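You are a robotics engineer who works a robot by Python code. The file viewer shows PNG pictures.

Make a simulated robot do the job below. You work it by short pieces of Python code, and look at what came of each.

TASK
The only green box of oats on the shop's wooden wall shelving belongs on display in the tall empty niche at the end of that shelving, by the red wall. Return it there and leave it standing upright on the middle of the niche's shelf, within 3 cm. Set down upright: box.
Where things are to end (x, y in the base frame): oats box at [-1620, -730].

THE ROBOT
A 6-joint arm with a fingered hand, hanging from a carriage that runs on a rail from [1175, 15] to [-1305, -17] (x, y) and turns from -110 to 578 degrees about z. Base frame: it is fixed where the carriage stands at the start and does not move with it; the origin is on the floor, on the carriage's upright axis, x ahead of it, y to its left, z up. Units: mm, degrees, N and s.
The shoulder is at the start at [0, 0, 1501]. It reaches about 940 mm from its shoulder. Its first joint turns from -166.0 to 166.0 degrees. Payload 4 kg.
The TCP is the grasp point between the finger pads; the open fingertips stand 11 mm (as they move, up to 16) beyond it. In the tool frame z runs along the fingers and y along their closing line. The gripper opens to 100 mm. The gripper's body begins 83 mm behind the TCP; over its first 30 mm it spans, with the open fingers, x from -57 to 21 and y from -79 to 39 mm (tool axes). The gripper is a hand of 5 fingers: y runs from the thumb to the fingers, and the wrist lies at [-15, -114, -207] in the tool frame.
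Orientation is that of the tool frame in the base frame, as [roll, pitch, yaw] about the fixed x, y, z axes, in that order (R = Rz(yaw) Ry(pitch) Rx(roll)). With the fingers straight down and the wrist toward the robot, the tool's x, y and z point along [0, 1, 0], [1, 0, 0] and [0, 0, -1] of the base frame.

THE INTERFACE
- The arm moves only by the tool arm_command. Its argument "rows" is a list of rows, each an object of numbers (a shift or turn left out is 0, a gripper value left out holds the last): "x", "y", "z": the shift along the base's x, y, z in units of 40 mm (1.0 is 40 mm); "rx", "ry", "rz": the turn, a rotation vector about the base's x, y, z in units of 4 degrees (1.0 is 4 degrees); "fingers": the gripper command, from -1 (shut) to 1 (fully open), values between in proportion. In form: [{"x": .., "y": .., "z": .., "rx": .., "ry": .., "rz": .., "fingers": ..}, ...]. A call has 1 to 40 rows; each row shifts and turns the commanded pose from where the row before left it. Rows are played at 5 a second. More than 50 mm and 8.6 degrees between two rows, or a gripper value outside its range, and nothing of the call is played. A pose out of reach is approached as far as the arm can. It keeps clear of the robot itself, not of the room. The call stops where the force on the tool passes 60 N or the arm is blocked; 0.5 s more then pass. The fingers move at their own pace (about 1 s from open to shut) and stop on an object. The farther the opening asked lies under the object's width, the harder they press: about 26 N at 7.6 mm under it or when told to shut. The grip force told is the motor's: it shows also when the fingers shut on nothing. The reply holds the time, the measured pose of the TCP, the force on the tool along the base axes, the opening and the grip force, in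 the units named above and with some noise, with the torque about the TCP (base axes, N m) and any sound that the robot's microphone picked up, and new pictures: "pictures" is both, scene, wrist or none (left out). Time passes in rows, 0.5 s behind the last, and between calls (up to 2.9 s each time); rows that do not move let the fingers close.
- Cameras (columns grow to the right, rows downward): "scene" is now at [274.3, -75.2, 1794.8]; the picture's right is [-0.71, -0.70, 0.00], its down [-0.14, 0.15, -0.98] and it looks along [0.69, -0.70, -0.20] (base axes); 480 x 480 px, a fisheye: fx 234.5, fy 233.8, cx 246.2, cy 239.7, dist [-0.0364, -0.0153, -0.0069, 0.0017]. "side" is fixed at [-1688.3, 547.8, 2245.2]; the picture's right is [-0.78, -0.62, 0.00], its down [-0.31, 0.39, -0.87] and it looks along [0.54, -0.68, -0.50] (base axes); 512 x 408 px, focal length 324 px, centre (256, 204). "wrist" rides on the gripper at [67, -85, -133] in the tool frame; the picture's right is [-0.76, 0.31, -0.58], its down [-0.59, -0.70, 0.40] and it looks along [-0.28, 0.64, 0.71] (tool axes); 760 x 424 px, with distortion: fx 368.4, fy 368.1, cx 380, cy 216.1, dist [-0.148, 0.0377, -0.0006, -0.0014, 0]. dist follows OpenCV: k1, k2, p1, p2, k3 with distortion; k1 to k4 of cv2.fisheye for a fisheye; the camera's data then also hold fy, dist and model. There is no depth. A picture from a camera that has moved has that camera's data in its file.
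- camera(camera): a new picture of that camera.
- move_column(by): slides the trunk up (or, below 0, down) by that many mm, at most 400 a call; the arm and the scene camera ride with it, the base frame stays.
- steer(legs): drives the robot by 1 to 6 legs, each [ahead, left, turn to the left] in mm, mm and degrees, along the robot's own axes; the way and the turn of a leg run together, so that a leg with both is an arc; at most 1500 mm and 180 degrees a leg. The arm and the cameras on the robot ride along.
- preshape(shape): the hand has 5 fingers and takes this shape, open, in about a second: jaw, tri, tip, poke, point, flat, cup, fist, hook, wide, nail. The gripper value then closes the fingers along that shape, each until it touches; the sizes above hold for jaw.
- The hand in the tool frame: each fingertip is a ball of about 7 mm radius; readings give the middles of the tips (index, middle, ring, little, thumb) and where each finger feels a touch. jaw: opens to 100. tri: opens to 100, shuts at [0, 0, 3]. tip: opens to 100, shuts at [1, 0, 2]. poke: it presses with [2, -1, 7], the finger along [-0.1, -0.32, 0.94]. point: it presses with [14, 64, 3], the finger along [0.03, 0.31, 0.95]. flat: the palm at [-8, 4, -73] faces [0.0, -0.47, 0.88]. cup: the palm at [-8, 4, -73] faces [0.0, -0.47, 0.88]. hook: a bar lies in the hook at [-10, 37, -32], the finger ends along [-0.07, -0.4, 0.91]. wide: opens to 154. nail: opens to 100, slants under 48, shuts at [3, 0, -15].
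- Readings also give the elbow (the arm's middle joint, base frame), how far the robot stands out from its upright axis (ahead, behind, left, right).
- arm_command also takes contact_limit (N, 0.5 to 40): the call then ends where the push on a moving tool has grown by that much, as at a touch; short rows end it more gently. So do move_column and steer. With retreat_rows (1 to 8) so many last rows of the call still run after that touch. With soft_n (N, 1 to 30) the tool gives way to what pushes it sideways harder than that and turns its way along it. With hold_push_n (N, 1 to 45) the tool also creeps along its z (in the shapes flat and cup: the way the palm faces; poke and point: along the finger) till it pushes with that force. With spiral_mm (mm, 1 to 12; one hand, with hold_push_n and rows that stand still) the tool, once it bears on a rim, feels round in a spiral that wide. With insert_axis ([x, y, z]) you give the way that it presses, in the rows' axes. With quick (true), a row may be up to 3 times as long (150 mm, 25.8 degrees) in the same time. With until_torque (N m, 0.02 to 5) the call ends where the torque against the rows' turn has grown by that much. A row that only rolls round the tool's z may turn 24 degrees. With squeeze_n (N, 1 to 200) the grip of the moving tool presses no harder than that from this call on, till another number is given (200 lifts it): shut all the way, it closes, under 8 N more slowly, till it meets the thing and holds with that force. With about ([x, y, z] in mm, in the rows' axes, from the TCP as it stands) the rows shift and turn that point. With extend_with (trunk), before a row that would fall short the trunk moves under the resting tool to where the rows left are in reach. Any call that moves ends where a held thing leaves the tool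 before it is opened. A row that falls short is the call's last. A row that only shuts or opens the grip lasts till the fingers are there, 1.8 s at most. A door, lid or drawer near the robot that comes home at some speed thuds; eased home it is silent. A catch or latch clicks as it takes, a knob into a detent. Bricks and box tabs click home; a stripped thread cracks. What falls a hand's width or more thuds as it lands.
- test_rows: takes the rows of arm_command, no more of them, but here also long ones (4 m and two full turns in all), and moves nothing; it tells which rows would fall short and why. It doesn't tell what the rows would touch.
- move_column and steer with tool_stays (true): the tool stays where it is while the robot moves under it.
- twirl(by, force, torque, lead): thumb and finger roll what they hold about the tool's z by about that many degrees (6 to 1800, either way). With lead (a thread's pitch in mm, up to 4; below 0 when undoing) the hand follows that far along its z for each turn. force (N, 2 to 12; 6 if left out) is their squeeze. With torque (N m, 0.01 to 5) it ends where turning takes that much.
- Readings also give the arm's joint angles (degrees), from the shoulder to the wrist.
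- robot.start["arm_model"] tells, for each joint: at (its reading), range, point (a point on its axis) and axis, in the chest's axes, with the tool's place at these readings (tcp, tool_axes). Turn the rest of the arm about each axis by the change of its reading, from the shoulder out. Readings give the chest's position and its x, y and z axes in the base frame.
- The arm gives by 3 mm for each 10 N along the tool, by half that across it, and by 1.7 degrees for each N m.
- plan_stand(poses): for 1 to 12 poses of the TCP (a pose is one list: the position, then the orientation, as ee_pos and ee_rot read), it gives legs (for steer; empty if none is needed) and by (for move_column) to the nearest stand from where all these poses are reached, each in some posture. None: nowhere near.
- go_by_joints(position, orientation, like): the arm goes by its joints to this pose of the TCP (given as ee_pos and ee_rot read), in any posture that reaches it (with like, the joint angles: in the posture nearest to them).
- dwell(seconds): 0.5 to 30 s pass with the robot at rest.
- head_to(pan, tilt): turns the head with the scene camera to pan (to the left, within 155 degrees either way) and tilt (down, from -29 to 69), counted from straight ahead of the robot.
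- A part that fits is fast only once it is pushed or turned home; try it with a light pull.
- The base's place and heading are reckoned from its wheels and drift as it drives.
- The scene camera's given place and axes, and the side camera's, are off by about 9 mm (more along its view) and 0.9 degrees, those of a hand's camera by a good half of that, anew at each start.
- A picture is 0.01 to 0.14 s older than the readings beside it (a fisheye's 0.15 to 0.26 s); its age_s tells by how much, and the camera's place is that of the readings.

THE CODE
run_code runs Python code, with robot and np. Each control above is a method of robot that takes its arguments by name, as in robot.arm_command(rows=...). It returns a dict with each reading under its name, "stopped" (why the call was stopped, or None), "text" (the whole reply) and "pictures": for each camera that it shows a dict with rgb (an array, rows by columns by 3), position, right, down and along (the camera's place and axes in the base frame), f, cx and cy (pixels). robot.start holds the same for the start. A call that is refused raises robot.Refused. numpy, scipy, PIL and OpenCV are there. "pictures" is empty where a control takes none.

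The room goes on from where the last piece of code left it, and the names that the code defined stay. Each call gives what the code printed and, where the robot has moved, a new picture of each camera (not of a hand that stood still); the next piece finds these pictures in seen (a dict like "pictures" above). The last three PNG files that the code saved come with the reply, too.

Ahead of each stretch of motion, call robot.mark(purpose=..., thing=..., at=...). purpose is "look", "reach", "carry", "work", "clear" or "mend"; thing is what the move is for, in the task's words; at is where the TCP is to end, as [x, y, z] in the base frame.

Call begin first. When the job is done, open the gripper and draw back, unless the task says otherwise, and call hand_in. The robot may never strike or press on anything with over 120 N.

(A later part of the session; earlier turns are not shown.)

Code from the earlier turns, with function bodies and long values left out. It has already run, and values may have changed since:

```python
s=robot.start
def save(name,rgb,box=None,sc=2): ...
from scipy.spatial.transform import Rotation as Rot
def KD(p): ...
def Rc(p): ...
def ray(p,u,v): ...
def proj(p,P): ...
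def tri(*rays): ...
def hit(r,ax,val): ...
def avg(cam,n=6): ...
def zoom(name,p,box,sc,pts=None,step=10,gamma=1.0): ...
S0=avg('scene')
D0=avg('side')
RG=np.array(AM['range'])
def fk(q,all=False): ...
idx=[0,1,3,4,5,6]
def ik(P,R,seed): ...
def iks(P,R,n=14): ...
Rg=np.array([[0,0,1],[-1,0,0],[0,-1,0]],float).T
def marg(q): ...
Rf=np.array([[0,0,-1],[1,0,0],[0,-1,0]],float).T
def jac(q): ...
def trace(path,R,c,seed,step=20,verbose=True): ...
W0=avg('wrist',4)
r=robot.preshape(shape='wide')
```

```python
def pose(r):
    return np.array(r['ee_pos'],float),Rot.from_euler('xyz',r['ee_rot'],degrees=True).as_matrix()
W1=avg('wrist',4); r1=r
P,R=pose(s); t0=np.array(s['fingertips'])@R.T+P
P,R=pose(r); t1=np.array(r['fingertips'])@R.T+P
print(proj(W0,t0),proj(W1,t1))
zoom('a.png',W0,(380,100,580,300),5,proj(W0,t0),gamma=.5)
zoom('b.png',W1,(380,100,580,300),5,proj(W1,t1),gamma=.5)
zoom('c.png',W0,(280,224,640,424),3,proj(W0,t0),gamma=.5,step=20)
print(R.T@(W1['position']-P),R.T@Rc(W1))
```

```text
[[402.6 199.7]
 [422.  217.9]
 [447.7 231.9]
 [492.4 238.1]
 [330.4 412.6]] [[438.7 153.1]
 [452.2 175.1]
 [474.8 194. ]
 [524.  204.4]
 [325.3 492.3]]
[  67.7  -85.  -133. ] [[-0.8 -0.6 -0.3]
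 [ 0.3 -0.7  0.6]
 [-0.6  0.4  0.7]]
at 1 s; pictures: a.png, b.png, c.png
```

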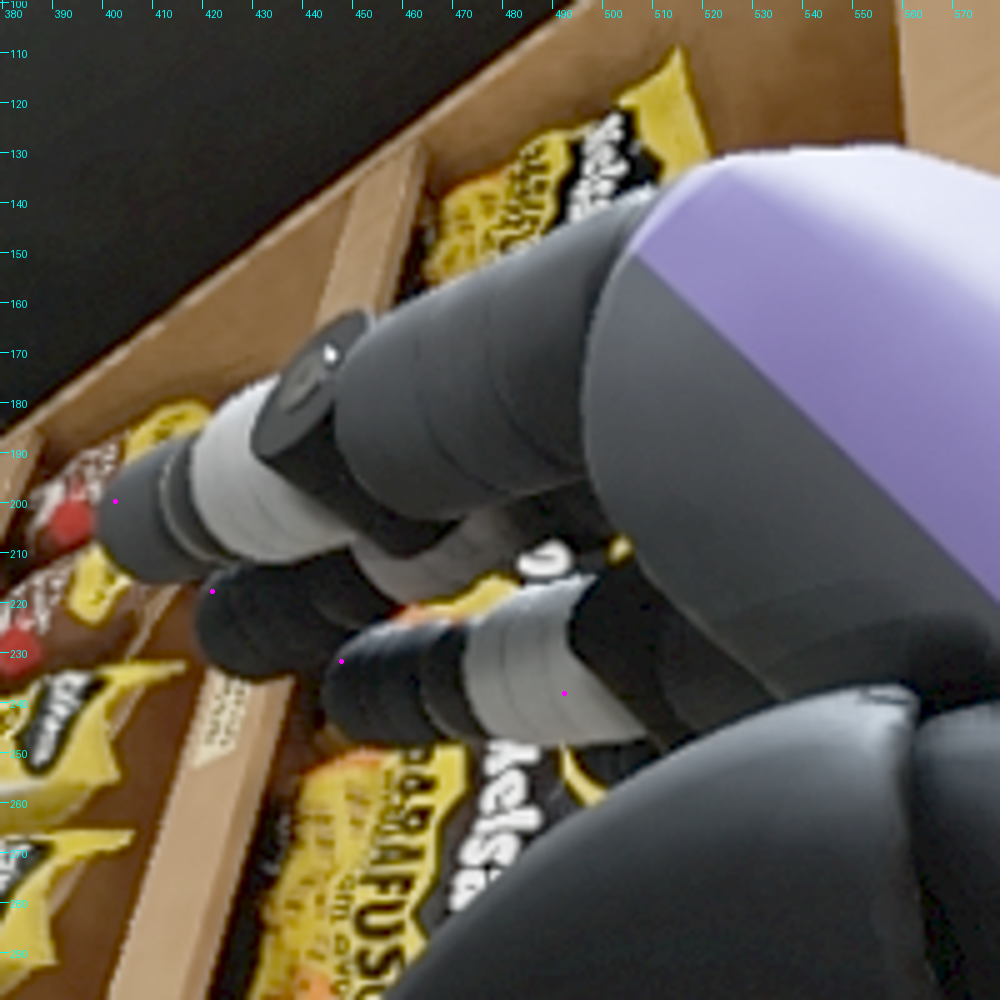

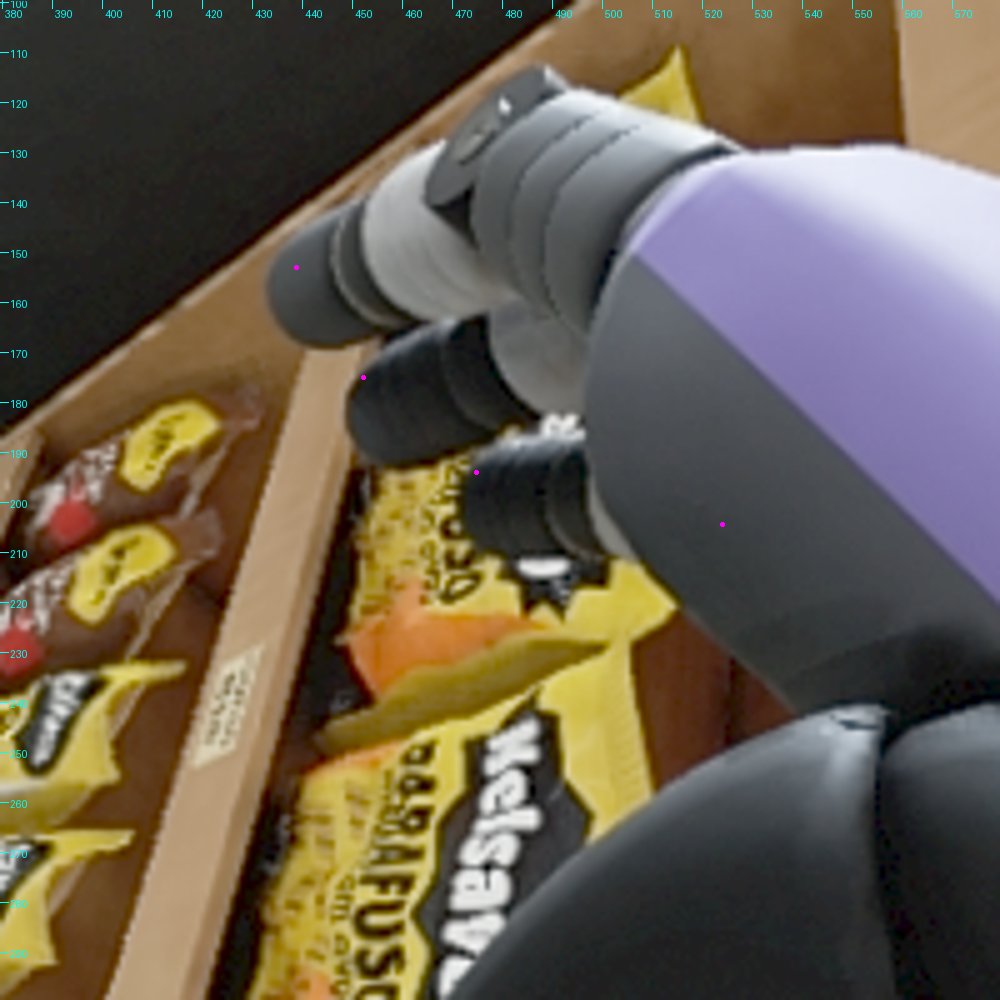

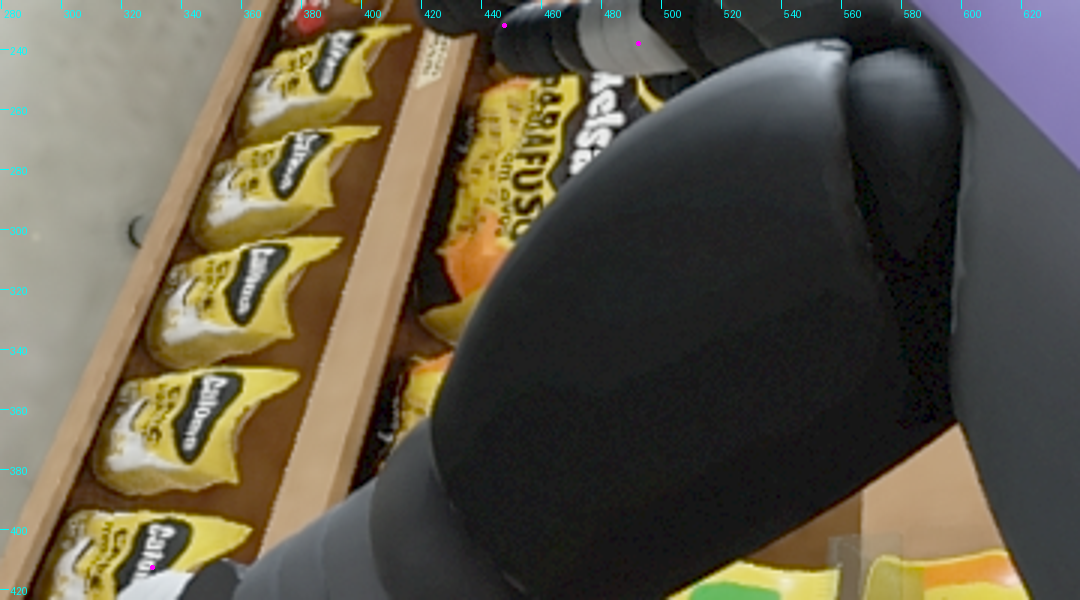

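```python
P,R=pose(r1)
Wt=dict(W1); Wt['position']=R.T@(W1['position']-P); 
for k in('right','down','along'): Wt[k]=R.T@W1[k]
Wt0=dict(Wt)
Wt['position']=Wt['position']-Wt['right']*4.0-Wt['down']*2.8
print(Wt['position'])
print('tips',proj(Wt,np.array(r1['fingertips'])),proj(Wt,np.array(s['fingertips'])))
for nm,uv,x in [('pip wide',(474,129),14),('pip jaw',(439,177),14),('tip wide',(446,157),6),('ring wide',(455,153),6),('grey wide',(465,150),6),('pipc wide',(485,142),6),('pipc jaw',(455,188),6),('prox wide',(510,148),6),('prox jaw',(495,170),6),('tip jaw',(410,204),6),
  ('inner wide a',(450,168.5),6),('inner wide b',(465,164),6),('inner wide c',(480,161),6),('inner wide d',(495,170),6),('palm',(497,190),10),('palm2',(535,238),10),
  ('thumb root',(560,238),0),('thumb in1',(480,268),0),('thumb in2',(440,320),0),('thumb in3',(425,372),0),('thumb in4',(388,420),0)]:
    print(nm,hit(ray(Wt,*uv),0,x))
for yf in (-560,-575,-590):
    TL=hit(ray(S0,286.8,138.5),1,yf);TR=hit(ray(S0,336.6,134.5),1,yf);BL=hit(ray(S0,286.5,200),1,yf);BR=hit(ray(S0,336.5,204),1,yf)
    print(yf,TL,TR,BL,BR,'back',hit(ray(S0,344.3,139.5),0,TR[0]),hit(ray(S0,344.3,139.5),2,TR[2]),'nb',hit(ray(S0,261,147),1,yf+8),'div',hit(ray(S0,370.5,160),1,-540))
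```

```text
[  72.3  -84.3 -131.8]
tips [[445.9 158.1]
 [458.9 179.9]
 [481.4 198.7]
 [530.8 209.4]
 [338.1 500.1]] [[409.8 204.9]
 [428.9 222.8]
 [454.5 236.7]
 [499.4 243.2]
 [340.9 419.6]]
pip wide [ 14.   69.5 -51.1]
pip jaw [ 14.   46.5 -33.1]
tip wide [  6.   81.6 -20.4]
ring wide [  6.   78.6 -28.2]
grey wide [  6.   73.9 -36.6]
pipc wide [  6.   67.6 -51.2]
pipc jaw [  6.   43.8 -36.4]
prox wide [  6.   47.7 -67.8]
prox jaw [  6.   38.3 -60.9]
tip jaw [ 6.  56.5  1.6]
inner wide a [  6.   65.4 -27.7]
inner wide b [  6.   59.6 -39.5]
inner wide c [  6.   53.1 -50.3]
inner wide d [  6.   38.3 -60.9]
palm [ 10.   17.4 -67.7]
palm2 [ 10.  -13.8 -84.7]
thumb root [  0.   -6.8 -86. ]
thumb in1 [  0.   -5.7 -54.9]
thumb in2 [  0.  -22.8 -40. ]
thumb in3 [  0.  -41.8 -39. ]
thumb in4 [  0.  -57.3 -26.8]
-560 [ 609.8 -560.  1934.2] [ 472.8 -560.  1931.6] [ 611.5 -560.  1775.2] [ 475.1 -560.  1773.6] back [ 472.8 -609.  1931.3] [ 473.2 -610.2 1931.6] nb [ 689.3 -552.  1918.8] div [ 390.3 -540.  1869.2]
-575 [ 620.2 -575.  1938.5] [ 478.9 -575.  1935.8] [ 621.9 -575.  1774.6] [ 481.3 -575.  1772.9] back [ 478.9 -625.4 1935.5] [ 479.4 -626.6 1935.8] nb [ 702.3 -567.  1922.7] div [ 390.3 -540.  1869.2]
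-590 [ 630.6 -590.  1942.8] [ 485.1 -590.  1940.1] [ 632.3 -590.  1774. ] [ 487.6 -590.  1772.3] back [ 485.1 -642.1 1939.8] [ 485.6 -643.5 1940.1] nb [ 715.4 -582.  1926.6] div [ 390.3 -540.  1869.2]
at 1 s; pictures: none, as the robot has not moved
```

```python
def RT(th,be=0,ro=0):
    t=np.radians(th);b=np.radians(be)
    z0=np.array([np.sin(t),-np.cos(t),0]);y=np.array([-np.cos(t),-np.sin(t),0]);x0=np.array([0,0,1.])
    R=np.array([np.cos(b)*x0-np.sin(b)*z0,y,np.cos(b)*z0+np.sin(b)*x0]).T
    return R@Rot.from_euler('z',ro,degrees=True).as_matrix()
def attip(tip,R,loc=(0,56,2)): return np.array(tip,float)-R@np.array(loc)
def bestA(P,R,c):
    best=None
    az=np.degrees(np.arctan2(-(P[1]+230-c[1]),P[0]-c[0]))
    for j5 in (-60,0,60):
        q,e=ik(np.array(P)-c,R,[az,80,0,65,j5,-45,90-j5])
        if e<1:
            d=np.linalg.det(jac(q))
            if d<0: return q,d
    return None
for cz in (1640,):
  for cx in (0,100,200,300,750,850,950):
    c=np.array([cx,0.013*cx,cz]);print('carriage',c)
    L=[('push0',attip([605,-550,1838],RT(45)),RT(45)),('push1',attip([605,-680,1838],RT(45)),RT(45)),
       ('push0 55',attip([605,-550,1838],RT(55)),RT(55)),
       ('grasp45 b0',[521,-631,1870],RT(45)),('grasp45 b15',[521,-631,1885],RT(45,15)),('pre45 b15',[505,-570,1885],RT(45,15)),('out70 b15',[500,-470,1915],RT(70,15)),('out10 b15',[500,-450,1915],RT(10,15))]
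    for n,P,R in L:
        b=bestA(P,R,c); print('   ',n,None if b is None else (b[0][idx].round(),round(b[1],2)))
```

```text
carriage [   0.    0. 1640.]
    push0 None
    push1 None
    push0 55 (array([ 22.,  85.,  51.,  59., -28.,  52.]), np.float64(-1.39))
    grasp45 b0 (array([ 35.,  90.,  45.,  56., -29.,  54.]), np.float64(-1.23))
    grasp45 b15 (array([ 36.,  84.,  50.,  49., -18.,  67.]), np.float64(-1.45))
    pre45 b15 (array([ 32.,  77.,  69.,  56., -23.,  54.]), np.float64(-1.72))
    out70 b15 (array([ 33.,  72.,  97.,  49., -56.,  50.]), np.float64(-0.9))
    out10 b15 None
carriage [ 100.     1.3 1640. ]
    push0 (array([ 23.,  80.,  68.,  72., -26.,  37.]), np.float64(-1.59))
    push1 (array([ 35.,  89.,  39.,  54., -25.,  60.]), np.float64(-1.1))
    push0 55 (array([ 26.,  76.,  80.,  69., -39.,  32.]), np.float64(-1.43))
    grasp45 b0 (array([ 41.,  81.,  73.,  62., -43.,  38.]), np.float64(-1.37))
    grasp45 b15 (array([ 42.,  74.,  77.,  49., -33.,  57.]), np.float64(-1.62))
    pre45 b15 (array([ 38.,  71.,  91.,  59., -36.,  43.]), np.float64(-1.48))
    out70 b15 (array([ 39.,  72., 111.,  65., -69.,  32.]), np.float64(-0.37))
    out10 b15 (array([18., 84., 68., 84., 14., 36.]), np.float64(-1.41))
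carriage [ 200.     2.6 1640. ]
    push0 (array([ 28.,  74.,  92.,  80., -34.,  17.]), np.float64(-1.38))
    push1 (array([ 41.,  78.,  70.,  59., -40.,  44.]), np.float64(-1.46))
    push0 55 (array([ 31.,  73., 100.,  82., -49.,  11.]), np.float64(-1.0))
    grasp45 b0 (array([ 49.,  77.,  88.,  69., -55.,  25.]), np.float64(-1.01))
    grasp45 b15 (array([ 51.,  69.,  93.,  49., -46.,  51.]), np.float64(-1.23))
    pre45 b15 (array([ 46.,  68., 106.,  64., -49.,  33.]), np.float64(-0.98))
    out70 b15 None
    out10 b15 (array([23., 76., 96., 79.,  7., 15.]), np.float64(-1.6))
carriage [ 300.     3.9 1640. ]
    push0 None
    push1 (array([ 48.,  73.,  88.,  64., -52.,  32.]), np.float64(-1.12))
    push0 55 None
    grasp45 b0 (array([ 59.,  77.,  98.,  79., -67.,  12.]), np.float64(-0.59))
    grasp45 b15 (array([ 61.,  66., 104.,  45., -60.,  54.]), np.float64(-0.74))
    pre45 b15 (array([ 56.,  69., 115.,  72., -63.,  23.]), np.float64(-0.5))
    out70 b15 None
    out10 b15 (array([ 29.,  75., 115.,  78.,  -3.,  -0.]), np.float64(-1.31))
carriage [ 750.     9.8 1640. ]
    push0 None
    push1 (array([122.,  73.,  97., -78., -49., 165.]), np.float64(-1.05))
    push0 55 None
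    grasp45 b0 (array([134.,  80.,  79., -75., -35., 155.]), np.float64(-1.45))
    grasp45 b15 (array([132.,  72.,  86., -60., -32., 155.]), np.float64(-1.59))
    pre45 b15 (array([139.,  71.,  95., -68., -29., 166.]), np.float64(-1.51))
    out70 b15 (array([151.,  80.,  81., -80.,   7., 171.]), np.float64(-1.64))
    out10 b15 None
carriage [ 850.   11. 1640.]
    push0 None
    push1 (array([131.,  75.,  85., -73., -38., 154.]), np.float64(-1.42))
    push0 55 None
    grasp45 b0 (array([141.,  87.,  57., -70., -24., 139.]), np.float64(-1.44))
    grasp45 b15 (array([139.,  78.,  66., -59., -19., 145.]), np.float64(-1.71))
    pre45 b15 (array([146.,  76.,  75., -66., -17., 154.]), np.float64(-1.76))
    out70 b15 None
    out10 b15 None
carriage [ 950.    12.3 1640. ]
    push0 None
    push1 (array([139.,  81.,  65., -70., -27., 141.]), np.float64(-1.57))
    push0 55 None
    grasp45 b0 None
    grasp45 b15 (array([145., 100.,  13., -60.,   1., 119.]), np.float64(-0.0))
    pre45 b15 (array([151.,  89.,  40., -65.,  -4., 134.]), np.float64(-1.06))
    out70 b15 None
    out10 b15 (array([155.,  73.,  99., -62., -48., 163.]), np.float64(-1.07))
at 1 s; pictures: none, as the robot has not moved
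```

```python
zoom('a.png',S0,(150,190,290,330),7,gamma=.6)
zoom('b.png',D0,(205,110,325,230),8,gamma=.6)
zoom('c.png',D0,(210,260,330,380),8,gamma=.6)
```

```text
at 1 s; pictures: a.png, b.png, c.png
```

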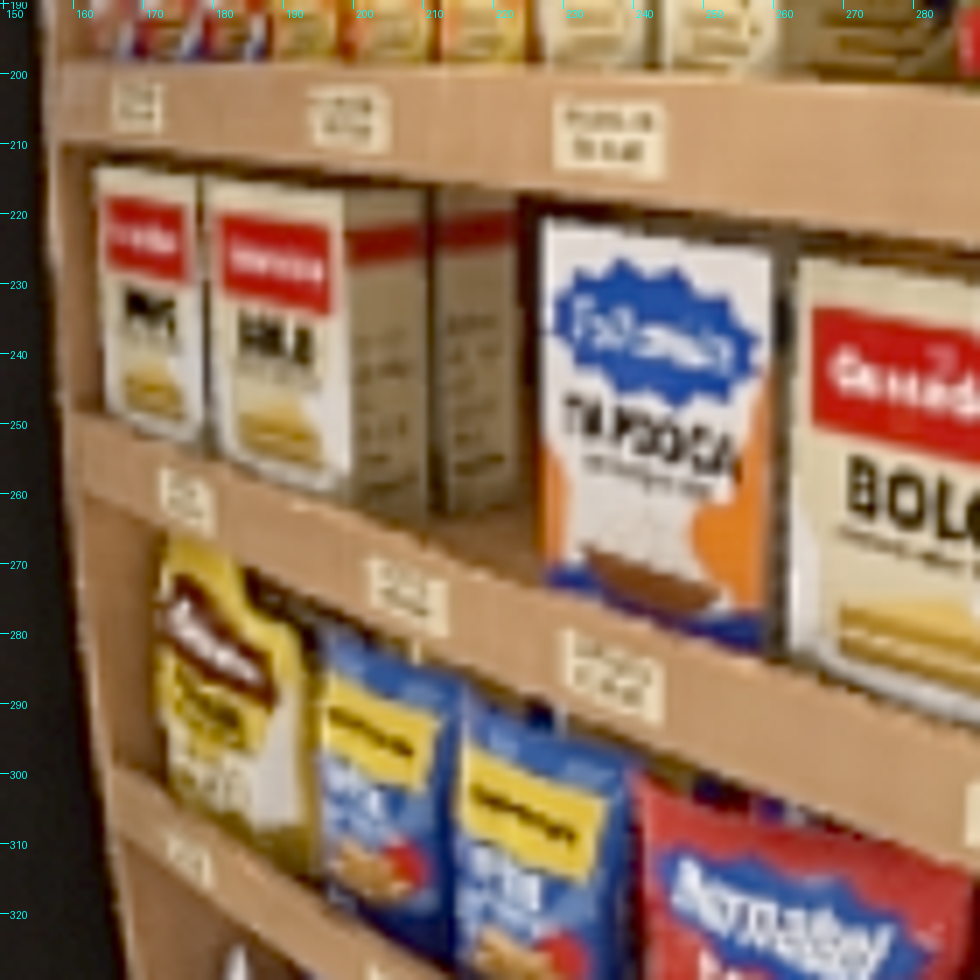

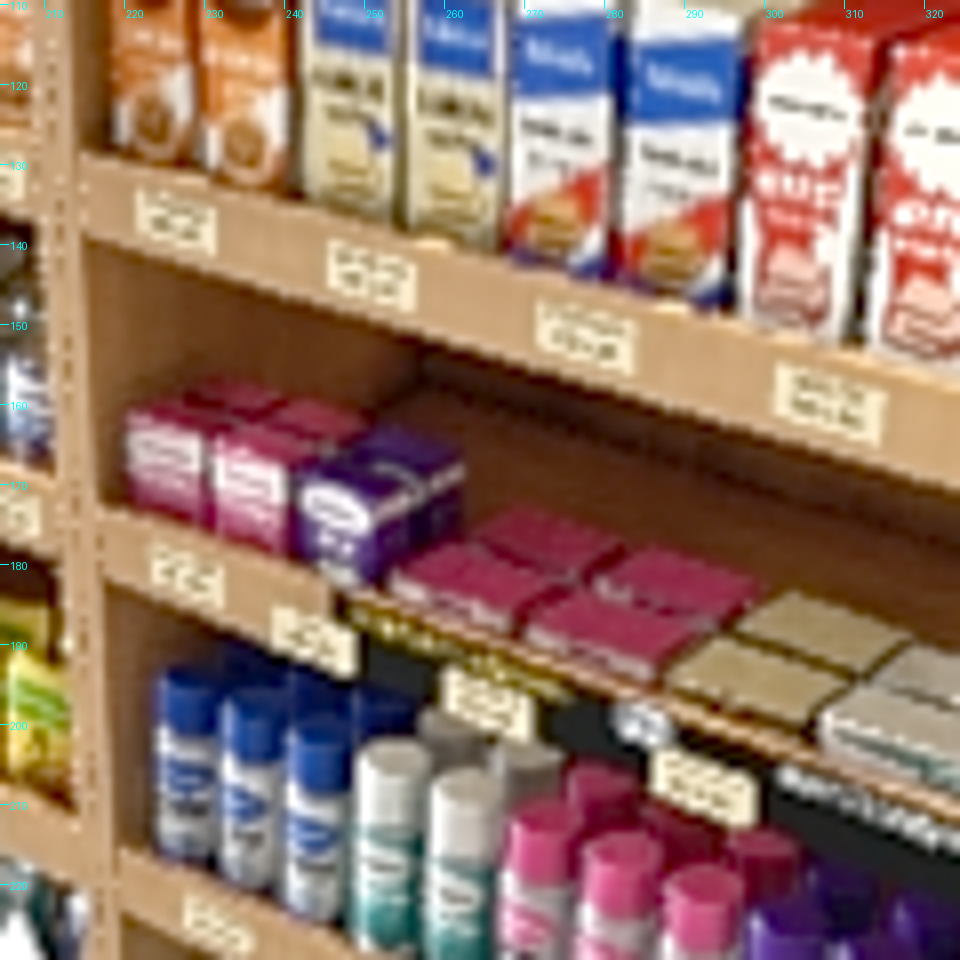

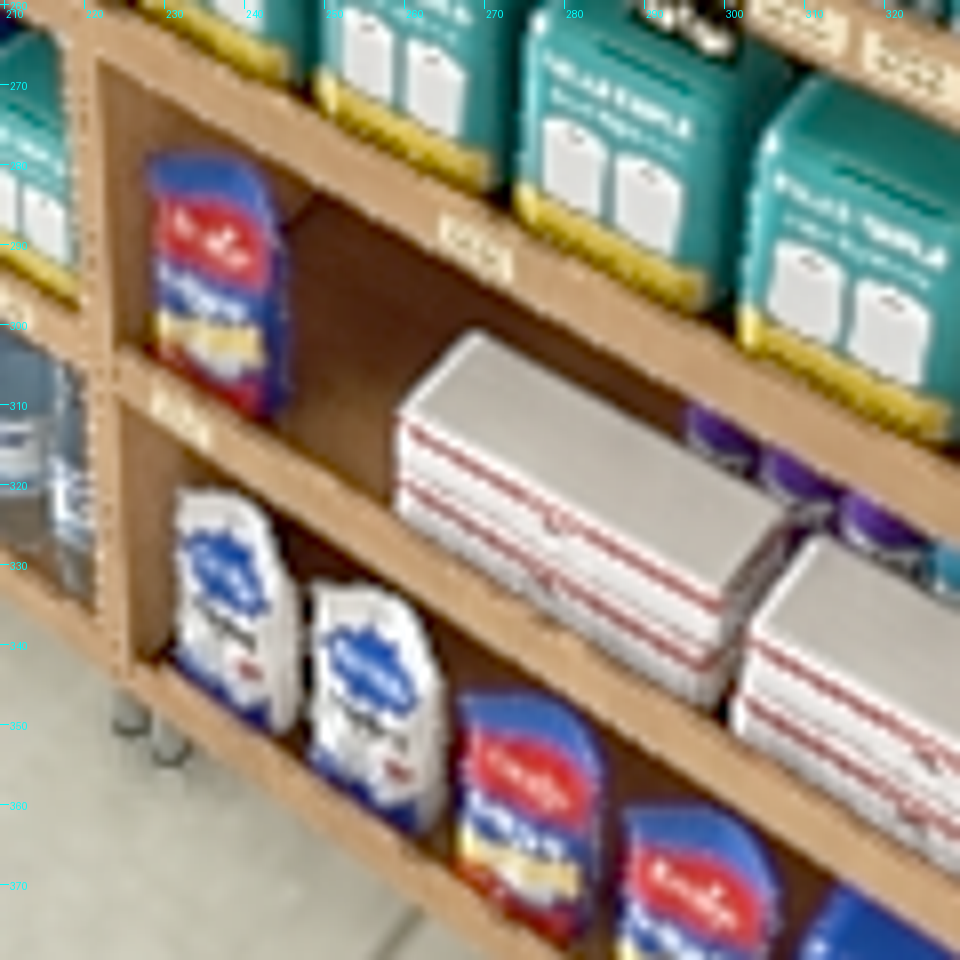

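```python
robot.mark(purpose='reach',thing='green box of oats',at=[640,-480,1840])
r=robot.move_column(by=135); print(r['stopped'],r['chest position'] if 'chest position' in r else r.keys())
S1=avg('scene',5)
r=robot.steer(legs=[[120,0,0]]); print(r['text'])
S2=avg('scene',6)
print(S1['position'],S2['position'])
zoom('a.png',S1,(250,150,410,290),7)
zoom('b.png',S2,(290,150,450,290),7)
```

```text
None [-0.0, 0.2, 1636.7]
time: 4.5
ee_pos: [493.6, -235.2, 1115.8]
ee_rot: [-179.9, 0.1, 90.1]
force: [0.4, 0.6, -0.5]
torque: [0.02, -0.04, 0.0]
gripper_width: 153.4
grip_force: 0.0
shape: wide
fingertips: [[6.9, 83.5, -20.5], [-11.4, 83.3, -15.7], [-28.2, 82.8, -19.9], [-47.5, 75.5, -41.9], [-0.4, -85.0, -14.0]]
joint angles: [56.6, 9.0, 0.0, 99.7, -83.5, -59.7, 32.0]
elbow: [172.2, -79.3, 1274.0]
trunk travel left (down, up): [-589.0, 11.0]
robot x, y, heading: [121.8, 0.5, -0.1]
stands out: [466.0, 98.0, 98.0, 347.0]
chest position: [121.5, 1.3, 1635.9]
chest axes: [[1.0, 0.0019, 0.0], [-0.0019, 1.0, 0.0], [0.0, 0.0, 1.0]]
head pan, tilt: [-45.4, 11.8]
[ 274.3  -75.2 1929.7] [ 395.8  -73.4 1929.7]
at 4 s; pictures: scene, wrist, side, a.png, b.png
```

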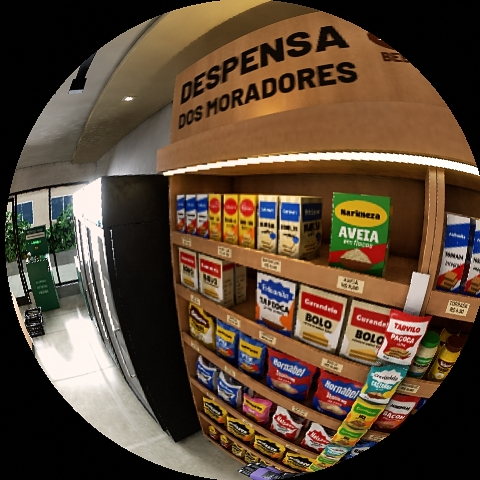

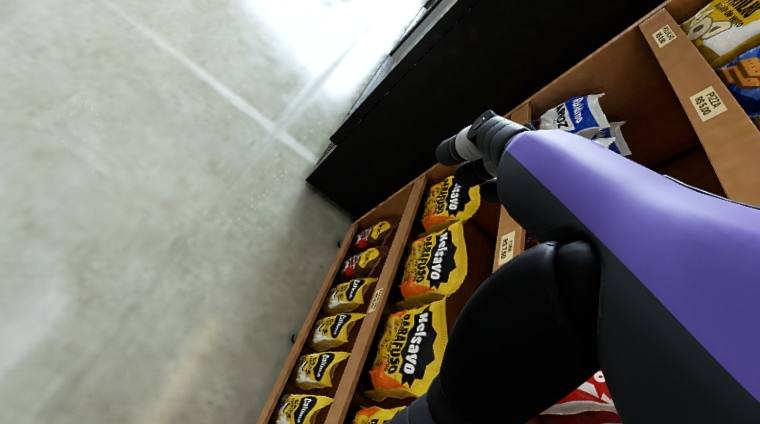

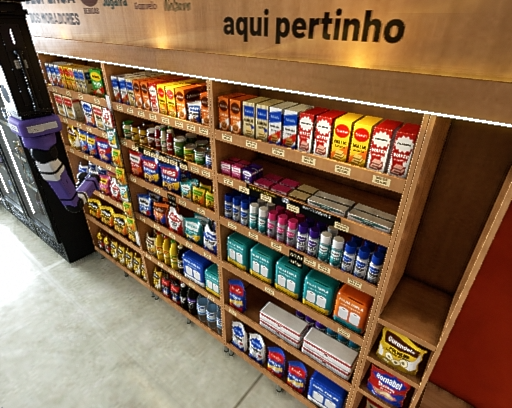

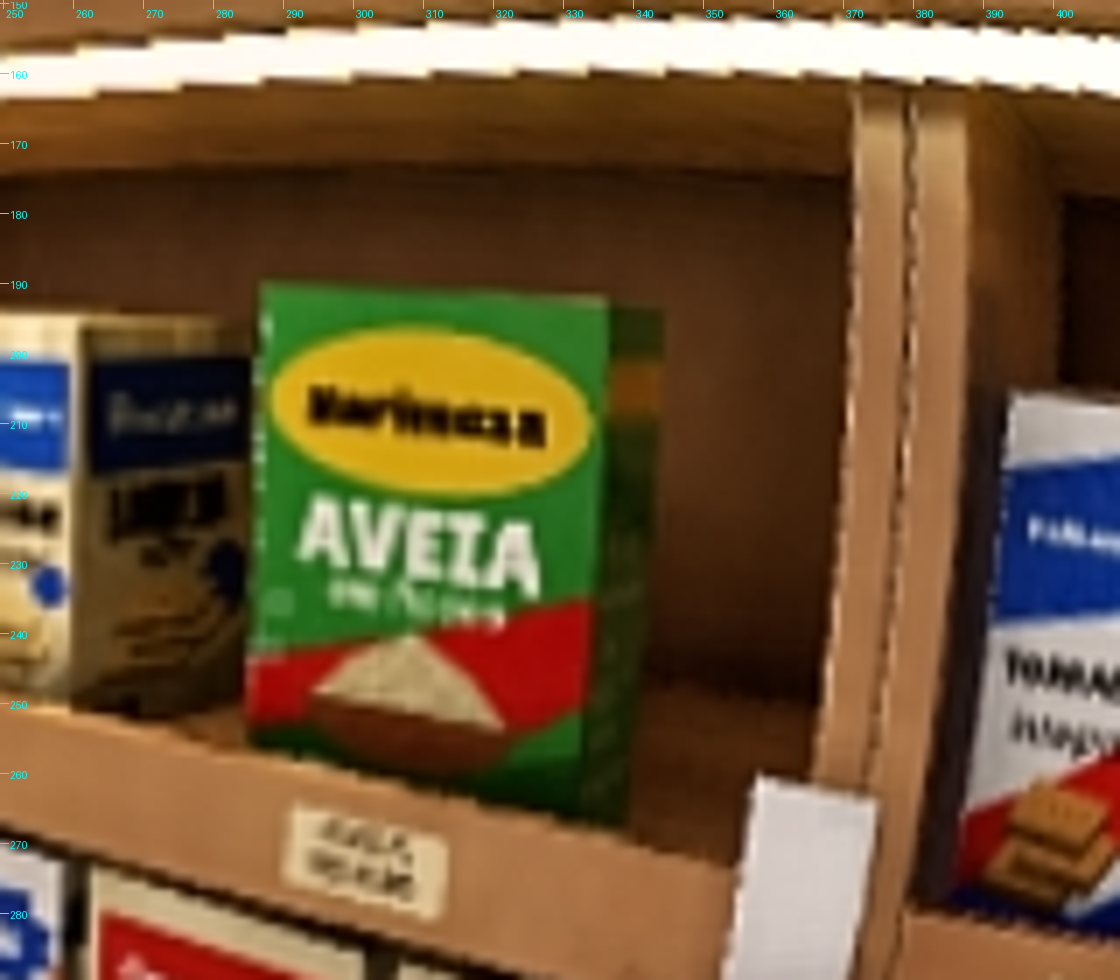

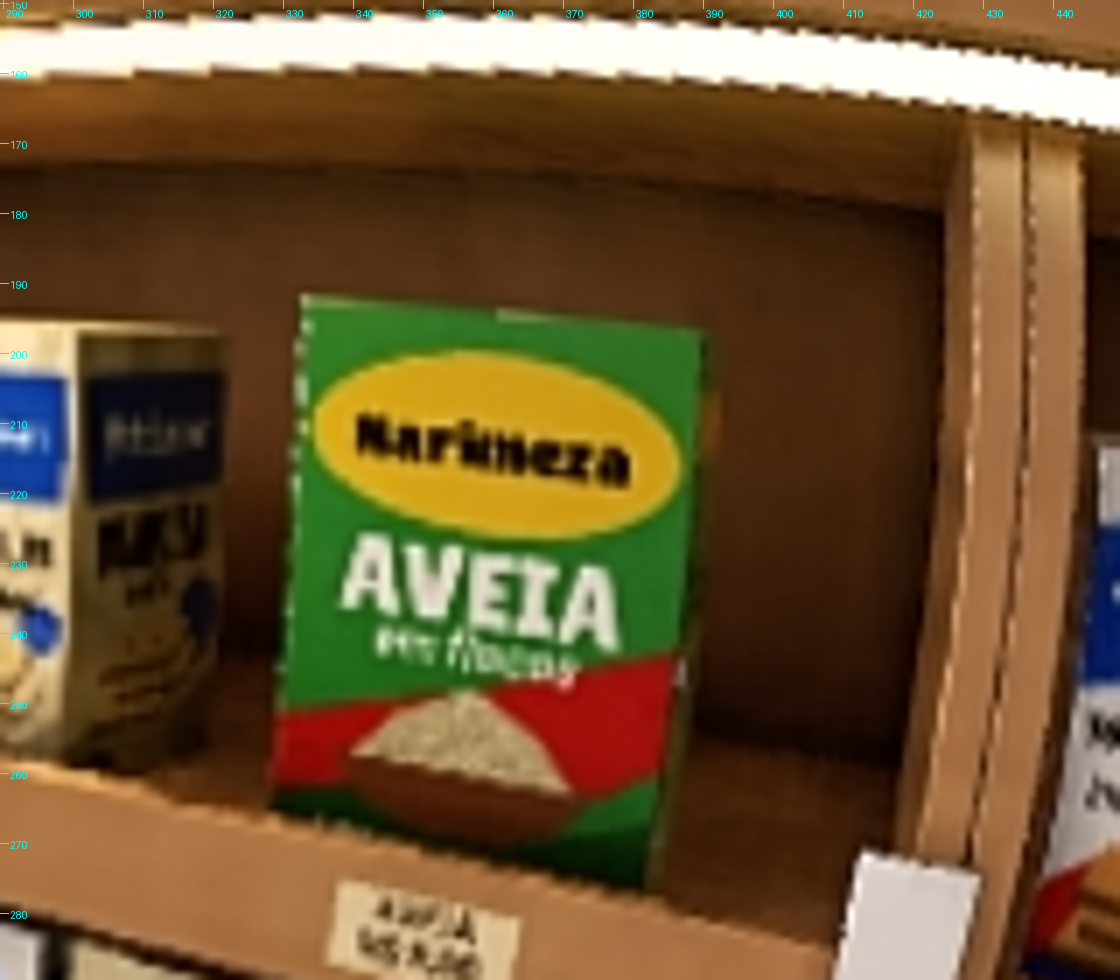

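```python
F={'TL':[(286.8,138.5),(286.5,189.6),(332.3,191.5)],'TR':[(336.6,134.4),(336.4,192),(389.6,196.7)],'TRback':[(344.3,139.5),(344.3,193.7),(393,198)],
'redR':[(337,175.3),(334,235),(386,243)],'redL':[(286.7,191.3),(285,243.7),(329,251.5)],'peak':[(310.5,183.5),(308,240),(355.3,247.7)],
'tag':[(305.3,215.5),(301.7,272.6),(350,283.5)],'stripTL':[(362.7,194),(357.7,260.2),(412.7,271.2)],'stripTR':[(381.5,195.8),(374.8,263.5),(429.3,274.3)],
'nbTR':[(261,146.7),(260.3,194.2),(300,195.2)],'torrTL':[(393,140.5),(393.6,205.6),(446.3,211.5)]}
for k,v in F.items():
    print(k,tri(*[ray(p,*uv) for p,uv in zip((S0,S1,S2),v)]),'| 01',tri(ray(S0,*v[0]),ray(S1,*v[1]))[0],'| 12',tri(ray(S1,*v[1]),ray(S2,*v[2]))[0])
print(S1['right'],S1['along'],S2['along'],r['chest axes'])
for yy in (-520,-530,-540,-550):
    print(yy,'lip',hit(ray(S0,311,203.5),1,yy),hit(ray(S1,308,261.3),1,yy),hit(ray(S2,355,271),1,yy),'div',hit(ray(S0,371,170),1,yy),hit(ray(S1,369.5,220),1,yy),hit(ray(S2,426,220),1,yy))
for yy in (-490,-510,-530): print(yy,'led',hit(ray(S0,311,100),1,yy),hit(ray(S1,311,160.5),1,yy))
for yy in (-800,-850,-900): print(yy,'back top',hit(ray(S0,355,138),1,yy),hit(ray(S1,355,174),1,yy),'back bottom',hit(ray(S1,355,248),1,yy))
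```

```text
TL (array([ 611.5, -561.9, 1935.6]), [0.9, 1.5, 1.0]) | 01 [ 616.1 -567.6 1936.5] | 12 [ 605.9 -551.5 1935.9]
TR (array([ 476.9, -566.5, 1934.3]), [1.4, 1.9, 0.6]) | 01 [ 478.9 -570.7 1935.1] | 12 [ 475.  -557.3 1934.4]
TRback (array([ 475.5, -612.9, 1932.4]), [1.2, 1.2, 0.2]) | 01 [ 475.7 -613.5 1932.6] | 12 [ 474.7 -607.5 1932.4]
redR (array([ 477.2, -563. , 1838.1]), [1.0, 1.5, 0.6]) | 01 [ 478.4 -565.3 1837.9] | 12 [ 475.3 -554.9 1839.8]
redL (array([ 611. , -559.3, 1797.9]), [0.7, 1.1, 1.0]) | 01 [ 613.3 -561.9 1797.2] | 12 [ 606.4 -551.  1800.5]
peak (array([ 546.6, -563.9, 1817.1]), [1.4, 0.8, 0.7]) | 01 [ 544.1 -560.1 1817.4] | 12 [ 547.4 -564.1 1816.7]
tag (array([ 539.5, -531.6, 1744.1]), [0.5, 1.1, 1.2]) | 01 [ 539.  -530.2 1744. ] | 12 [ 537.6 -527.  1746.2]
stripTL (array([ 405.1, -530.6, 1799.7]), [0.4, 0.7, 0.5]) | 01 [ 406.3 -533.9 1799.3] | 12 [ 404.6 -527.3 1800.8]
stripTR (array([ 366.5, -533.8, 1799.2]), [0.9, 1.1, 0.3]) | 01 [ 367.1 -535.9 1798.9] | 12 [ 366.6 -528.6 1800.8]
nbTR (array([ 697.2, -560.4, 1922.8]), [1.0, 1.6, 1.3]) | 01 [ 701.1 -564.  1923. ] | 12 [ 687.9 -547.4 1923.4]
torrTL (array([ 343. , -567.4, 1918.2]), [1.0, 1.9, 1.8]) | 01 [ 342.4 -562.5 1916.8] | 12 [ 343.4 -561.7 1918.5]
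[-0.7 -0.7  0. ] [ 0.7 -0.7 -0.2] [ 0.7 -0.7 -0.2] [[1.0, 0.0019, 0.0], [-0.0019, 1.0, 0.0], [0.0, 0.0, 1.0]]
-520 lip [ 518.8 -520.  1772.3] [ 519.3 -520.  1778.3] [ 528.2 -520.  1779.2] div [ 384.8 -520.  1846.5] [ 385.5 -520.  1885.6] [ 390.9 -520.  1900. ]
-530 lip [ 524.3 -530.  1771.8] [ 524.8 -530.  1774.9] [ 531.2 -530.  1775.8] div [ 387.3 -530.  1847.6] [ 388.  -530.  1884.7] [ 390.8 -530.  1899.3]
-540 lip [ 529.8 -540.  1771.3] [ 530.3 -540.  1771.5] [ 534.2 -540.  1772.4] div [ 389.8 -540.  1848.8] [ 390.5 -540.  1883.7] [ 390.7 -540.  1898.6]
-550 lip [ 535.3 -550.  1770.8] [ 535.8 -550.  1768.1] [ 537.1 -550.  1769.1] div [ 392.3 -550.  1850. ] [ 393.  -550.  1882.7] [ 390.6 -550.  1898. ]
-490 led [ 496.1 -490.  1996. ] [ 502.8 -490.  1996.1]
-510 led [ 506.8 -510.  2005.7] [ 513.8 -510.  1999.3]
-530 led [ 517.5 -530.  2015.4] [ 524.8 -530.  2002.5]
-800 back top [ 505.1 -800.  1984. ] [ 509.8 -800.  1999.1] back bottom [ 497.7 -800.  1762.1]
-850 back top [ 521.  -850.  1997.1] [ 526.  -850.  2003.9] back bottom [ 513.1 -850.  1750.5]
-900 back top [ 536.9 -900.  2010.1] [ 542.3 -900.  2008.7] back bottom [ 528.5 -900.  1738.9]
at 4 s; pictures: none, as the robot has not moved
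```

```python
def fval(w,full=154): return float(np.clip(2*w/full-1,-1,1))
def mkrows(poses,P0,R0):
    rows=[];P=np.array(P0,float);R=R0
    for (Pn,Rn,f) in poses:
        d=(np.array(Pn)-P)/40; rv=np.degrees(Rot.from_matrix(Rn@R.T).as_rotvec())/4
        row=dict(x=d[0],y=d[1],z=d[2],rx=rv[0],ry=rv[1],rz=rv[2]); row={k:round(float(v),4) for k,v in row.items()}
        if f is not None: row['fingers']=round(float(f),3)
        rows.append(row);P=np.array(Pn,float);R=Rn
    return rows
def rowmax(rows):
    return max(40*np.linalg.norm([a['x'],a['y'],a['z']]) for a in rows),max(4*np.linalg.norm([a['rx'],a['ry'],a['rz']]) for a in rows)
def ease(n,a=0.2,b=0.25):
    t=(np.arange(n)+.5)/n; v=np.minimum(1,np.minimum(t/a if a else 1,(1-t)/b if b else 1))*0.9+0.1
    return np.cumsum(v)/v.sum()
def resample(dense,n,a=0.2,b=0.25,k=5.8):
    # dense: list of (P,R,f); equal steps in max(mm, k*deg)
    L=[0]
    for u,v in zip(dense[:-1],dense[1:]):
        L.append(L[-1]+max(np.linalg.norm(v[0]-u[0]),k*np.degrees(Rot.from_matrix(v[1]@u[1].T).magnitude()),1e-6))
    L=np.array(L);out=[]
    for sv in ease(n,a,b)*L[-1]:
        i=min(max(np.searchsorted(L,sv),1),len(L)-1);t=(sv-L[i-1])/(L[i]-L[i-1]);u,v=dense[i-1],dense[i]
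        out.append((u[0]+(v[0]-u[0])*t,Rot.from_rotvec(Rot.from_matrix(v[1]@u[1].T).as_rotvec()*t).as_matrix()@u[1],None if v[2] is None else u[2]+(v[2]-u[2])*t))
    return out
HP=np.array([[x,y,z] for x in(-58,24) for y,z in((91,-6),(-93,-6),(39,-90),(-79,-127),(-40,-175),(-150,-190),(-80,-235))]+[[85,-85,-133]])
c=np.array(r['chest position']); qn=np.array(r['joint angles'])
Rp=RT(50); Pp=attip([596,-495,1842],Rp,(0,42,4))
qp,e=ik(Pp-c,Rp,[25,78,0,75,74,-28,32]); print(Pp,qp,e)
dense=[]
for t in np.linspace(0,1,101):
    w=np.full(7,t); 
    q=qn+(qp-qn)*w;T,pts=fk(q,True);H=HP@T[:3,:3].T+T[:3,3]+c
    dense.append((T[:3,3]+c,T[:3,:3],1+(fval(66)-1)*t))
    if round(t*100)%10==0: print(round(t,1),T[:3,3]+c,'miny',H[:,1].min().round(),'det',round(np.linalg.det(jac(q)),2),'wrist',pts[5]+c)
```

```text
[ 619.9 -460.3 1842. ] [ 21.   76.    0.   89.3  80.3 -32.7  17.6] 1.7215924844629565e-13
0.0 [ 494.  -235.  1115.4] miny -293.0 det -0.6 wrist [ 380.  -249.9 1322.6]
0.1 [ 573.7 -292.5 1187.1] miny -364.0 det -0.76 wrist [ 423.8 -280.7 1370.1]
0.2 [ 641.8 -344.3 1274.8] miny -427.0 det -0.92 wrist [ 462.3 -304.4 1424.2]
0.3 [ 693.6 -388.3 1374.1] miny -478.0 det -1.06 wrist [ 494.2 -320.2 1482.6]
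0.4 [ 725.7 -423.8 1478.5] miny -518.0 det -1.19 wrist [ 518.6 -328.2 1542.6]
0.5 [ 737.4 -450.5 1580.2] miny -547.0 det -1.3 wrist [ 535.4 -328.6 1601.6]
0.6 [ 730.4 -468.9 1671.7] miny -565.0 det -1.4 wrist [ 544.9 -322.2 1657.4]
0.7 [ 708.8 -479.6 1746.4] miny -573.0 det -1.47 wrist [ 548.3 -309.5 1708.4]
0.8 [ 678.7 -482.6 1800.1] miny -571.0 det -1.51 wrist [ 546.9 -291.3 1753.5]
0.9 [ 647.  -476.8 1831.4] miny -556.0 det -1.49 wrist [ 542.1 -267.9 1792.8]
1.0 [ 619.9 -460.3 1842. ] miny -526.0 det -1.42 wrist [ 534.8 -239.7 1827. ]
at 4 s; pictures: none, as the robot has not moved
```

```python
from scipy.spatial.transform import Slerp
P0,R0=pose(r)
def line(Pa,Ra,fa,Pb,Rb,fb,n=40,bow=(0,0,0)):
    sl=Slerp([0,1],Rot.from_matrix([Ra,Rb]))
    return [(np.array(Pa,float)+(np.array(Pb,float)-Pa)*t+np.array(bow)*4*t*(1-t),sl(t).as_matrix(),None if fa is None else fa+(fb-fa)*t) for t in np.linspace(0,1,n+1)]
def check(poses,c,q,every=2):
    for i,(P,R,f) in enumerate(poses):
        q2,e=ik(P-c,R,q);dq=np.abs(q2-q).max();q=q2
        if i%every==0 or i==len(poses)-1 or e>1:
            w=(f+1)/2*154 if f is not None else 154
            H=HP.copy();H[[0,7],1]=w/2+14;H[[1,8],1]=-w/2-14;H[[0,1,7,8],2]=11 if w<110 else -6
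            H=H@R.T+P
            print(i,P.round(),q[idx].round(),'e',round(e,1),'dq',round(dq),'det',round(np.linalg.det(jac(q)),2),'miny',H[:,1].min().round())
    return q
Rp=RT(55); Pp=attip([598,-497,1844],Rp,(0,42,4))
ps=resample(line(P0,R0,1,Pp,Rp,fval(66),bow=(35,15,0)),24)
rows=mkrows(ps,P0,R0);print(rowmax(rows))
qp=check(ps,c,qn)
print(robot.test_rows(rows=rows)['text'])
```

```text
(np.float64(40.8559665165322), np.float64(7.420496608718314))
0 [ 496. -237. 1123.] [ 57.   9. 101. -84. -59.  34.] e 0.9 dq 2 det -0.61 miny -296.0
1 [ 501. -240. 1138.] [ 57.   9. 102. -84. -58.  36.] e 2.9 dq 3 det -0.62 miny -303.0
2 [ 509. -245. 1159.] [ 58.  10. 105. -84. -56.  41.] e 5.1 dq 4 det -0.64 miny -312.0
3 [ 519. -252. 1188.] [ 59.  10. 108. -84. -54.  46.] e 6.8 dq 6 det -0.66 miny -324.0
4 [ 530. -261. 1224.] [ 60.  12. 111. -84. -51.  54.] e 7.0 dq 8 det -0.69 miny -339.0
5 [ 541. -271. 1262.] [ 60.  14. 114. -84. -49.  62.] e 5.3 dq 8 det -0.7 miny -354.0
6 [ 552. -281. 1300.] [ 61.  16. 117. -84. -49.  71.] e 2.3 dq 9 det -0.7 miny -367.0
8 [ 571. -302. 1376.] [ 60.  20. 122. -80. -50.  85.] e 0.0 dq 6 det -0.64 miny -393.0
10 [ 586. -324. 1452.] [ 58.  24. 126. -71. -55.  94.] e 0.0 dq 5 det -0.52 miny -415.0
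12 [ 599. -348. 1528.] [ 54.  28. 128. -55. -64.  95.] e 0.0 dq 9 det -0.35 miny -435.0
14 [ 609. -373. 1604.] [ 40.  31. 127.   4. -72.  52.] e 0.0 dq 42 det -0.17 miny -453.0
16 [ 615. -399. 1680.] [ 27.  48. 121.  66. -64.   2.] e 0.0 dq 18 det -0.43 miny -469.0
18 [ 618. -426. 1754.] [ 24.  60. 111.  77. -53.   3.] e 0.0 dq 6 det -0.81 miny -485.0
20 [ 619. -446. 1807.] [ 23.  69. 101.  79. -45.   9.] e 0.0 dq 5 det -1.09 miny -496.0
22 [ 619. -458. 1837.] [ 23.  74.  94.  80. -41.  14.] e 0.0 dq 3 det -1.24 miny -503.0
23 [ 619. -460. 1844.] [ 23.  75.  93.  80. -40.  15.] e 0.0 dq 2 det -1.27 miny -505.0
would fall short: row 2, 4, 6 (row 2: joint 4 at its end (1 is at the shoulder); short by 9.0 mm and 1.0 degrees; another posture of the arm reaches the last pose; with extend_with the robot looks for a place from which the rows are in reach)
fingertips at the last pose, as now bent (base frame): [[556.0, -516.0, 1850.0], [558.0, -519.0, 1833.0], [555.0, -517.0, 1816.0], [542.0, -498.0, 1797.0], [657.0, -382.0, 1844.0]]
at 4 s; pictures: scene, wrist, side
```

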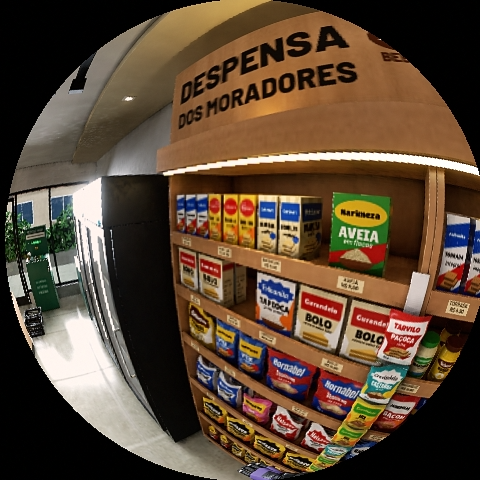

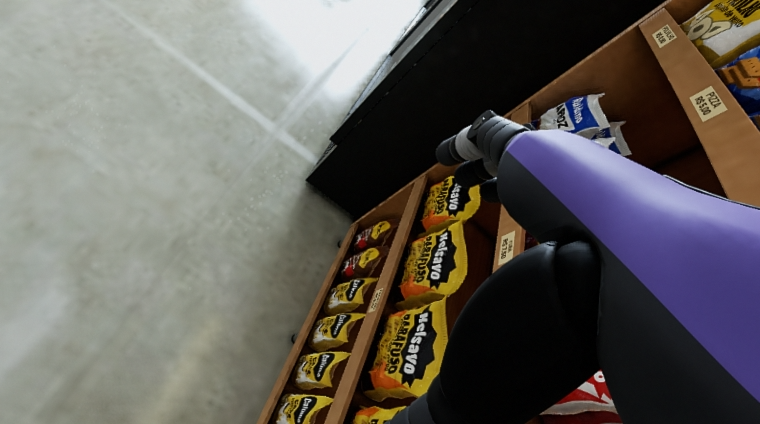

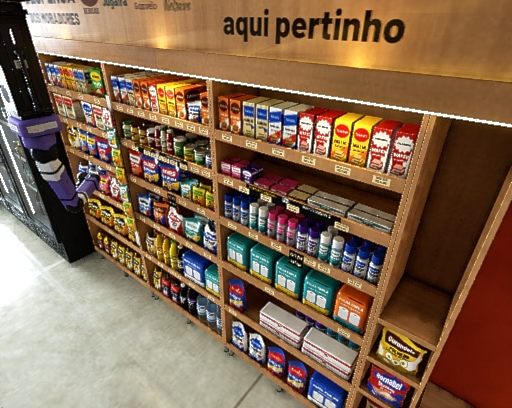

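```python
dense=[]
for t in np.linspace(0,1,101):
    q=qn+(qp-qn)*t; q[0]-=11*4*t*(1-t)*(0.6+0.7*t)
    T=fk(q); dense.append((T[:3,3]+c,T[:3,:3],1+(fval(66)-1)*min(1,t*1.4)))
dense[0]=(P0,R0,1)
ps=resample(dense,32,0.12,0.18)
rows=mkrows(ps,P0,R0);print(rowmax(rows))
check(ps,c,qn,3)
print(robot.test_rows(rows=rows)['text'])
```

```text
(np.float64(37.884642798896756), np.float64(6.53242506883929))
0 [ 500. -238. 1120.] [ 56.   9. 100. -82. -60.  32.] e 0.0 dq 1 det -0.61 miny -297.0
3 [ 558. -264. 1165.] [ 52.  14.  99. -72. -58.  31.] e 0.0 dq 5 det -0.7 miny -329.0
6 [ 637. -293. 1241.] [ 47.  20.  99. -57. -56.  29.] e 0.0 dq 5 det -0.83 miny -365.0
9 [ 705. -311. 1330.] [ 41.  26.  98. -41. -55.  28.] e 0.0 dq 5 det -0.95 miny -388.0
12 [ 758. -324. 1430.] [ 36.  33.  97. -25. -53.  26.] e 0.0 dq 5 det -1.05 miny -403.0
15 [ 791. -335. 1538.] [ 31.  40.  96.  -8. -51.  24.] e 0.0 dq 6 det -1.15 miny -417.0
18 [ 797. -350. 1650.] [ 26.  48.  96.  11. -48.  22.] e 0.0 dq 7 det -1.24 miny -431.0
21 [ 770. -376. 1745.] [ 23.  56.  95.  32. -46.  20.] e 0.0 dq 7 det -1.31 miny -448.0
24 [ 719. -409. 1807.] [ 21.  64.  94.  52. -43.  18.] e 0.0 dq 7 det -1.34 miny -474.0
27 [ 659. -442. 1836.] [ 22.  71.  93.  70. -41.  17.] e 0.0 dq 5 det -1.31 miny -495.0
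30 [ 623. -458. 1843.] [ 23.  75.  93.  79. -40.  16.] e 0.0 dq 2 det -1.27 miny -504.0
31 [ 619. -460. 1844.] [ 23.  75.  93.  80. -40.  15.] e 0.0 dq 1 det -1.27 miny -505.0
every row is in reach
fingertips at the last pose, as now bent (base frame): [[556.0, -516.0, 1851.0], [558.0, -519.0, 1834.0], [555.0, -517.0, 1817.0], [542.0, -498.0, 1798.0], [657.0, -382.0, 1845.0]]
at 4 s; pictures: scene, wrist, side
```

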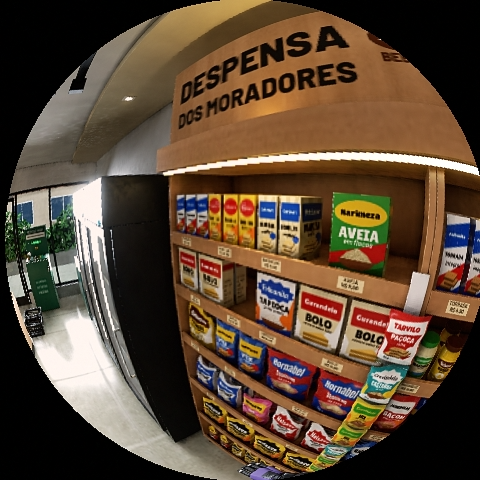

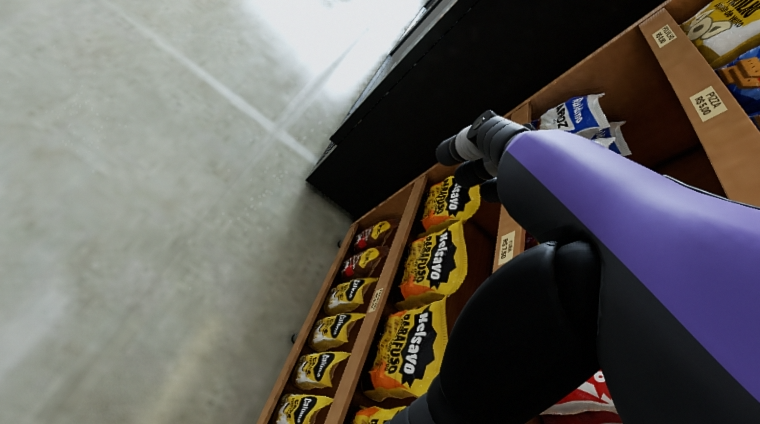

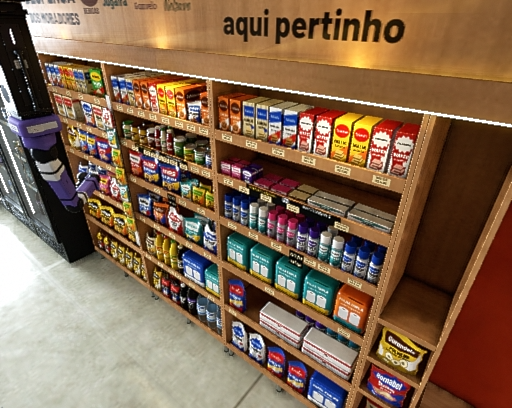

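```python
robot.mark(purpose='reach',thing='green box of oats',at=[float(v) for v in Pp.round()])
r=robot.arm_command(rows=rows); print(r['text'])
cmd=(Pp.copy(),Rp.copy())
W2=avg('wrist',5); S3=avg('scene',5); r2=r
zoom('a.png',W2,(0,0,760,424),1.8,step=40)
zoom('b.png',S3,(260,150,450,330),6)
```

```text
time: 11.1
ee_pos: [619.2, -460.6, 1845.2]
ee_rot: [18.9, -89.8, 126.0]
force: [0.1, -0.3, 0.9]
torque: [0.0, -0.01, -0.02]
gripper_width: 66.1
grip_force: 0.0
shape: wide
fingertips: [[6.5, 40.0, 4.3], [-11.6, 40.9, 4.2], [-27.4, 39.5, 0.1], [-43.9, 40.7, -14.9], [0.6, -41.1, 2.8]]
joint angles: [22.9, 75.3, 0.0, 92.8, 79.8, -39.5, 15.7]
elbow: [461.8, -141.6, 1576.1]
joints allow a turn about the tool's z of: [0.0, -180.0]
trunk travel left (down, up): [-589.0, 11.0]
robot x, y, heading: [122.3, 0.4, -0.1]
stands out: [534.0, 94.0, 94.0, 507.0]
chest position: [121.8, 2.1, 1636.2]
chest axes: [[1.0, 0.0019, 0.0001], [-0.0019, 1.0, 0.0], [-0.0001, 0.0, 1.0]]
head pan, tilt: [-45.4, 11.8]
at 11 s; pictures: scene, wrist, side, a.png, b.png
```

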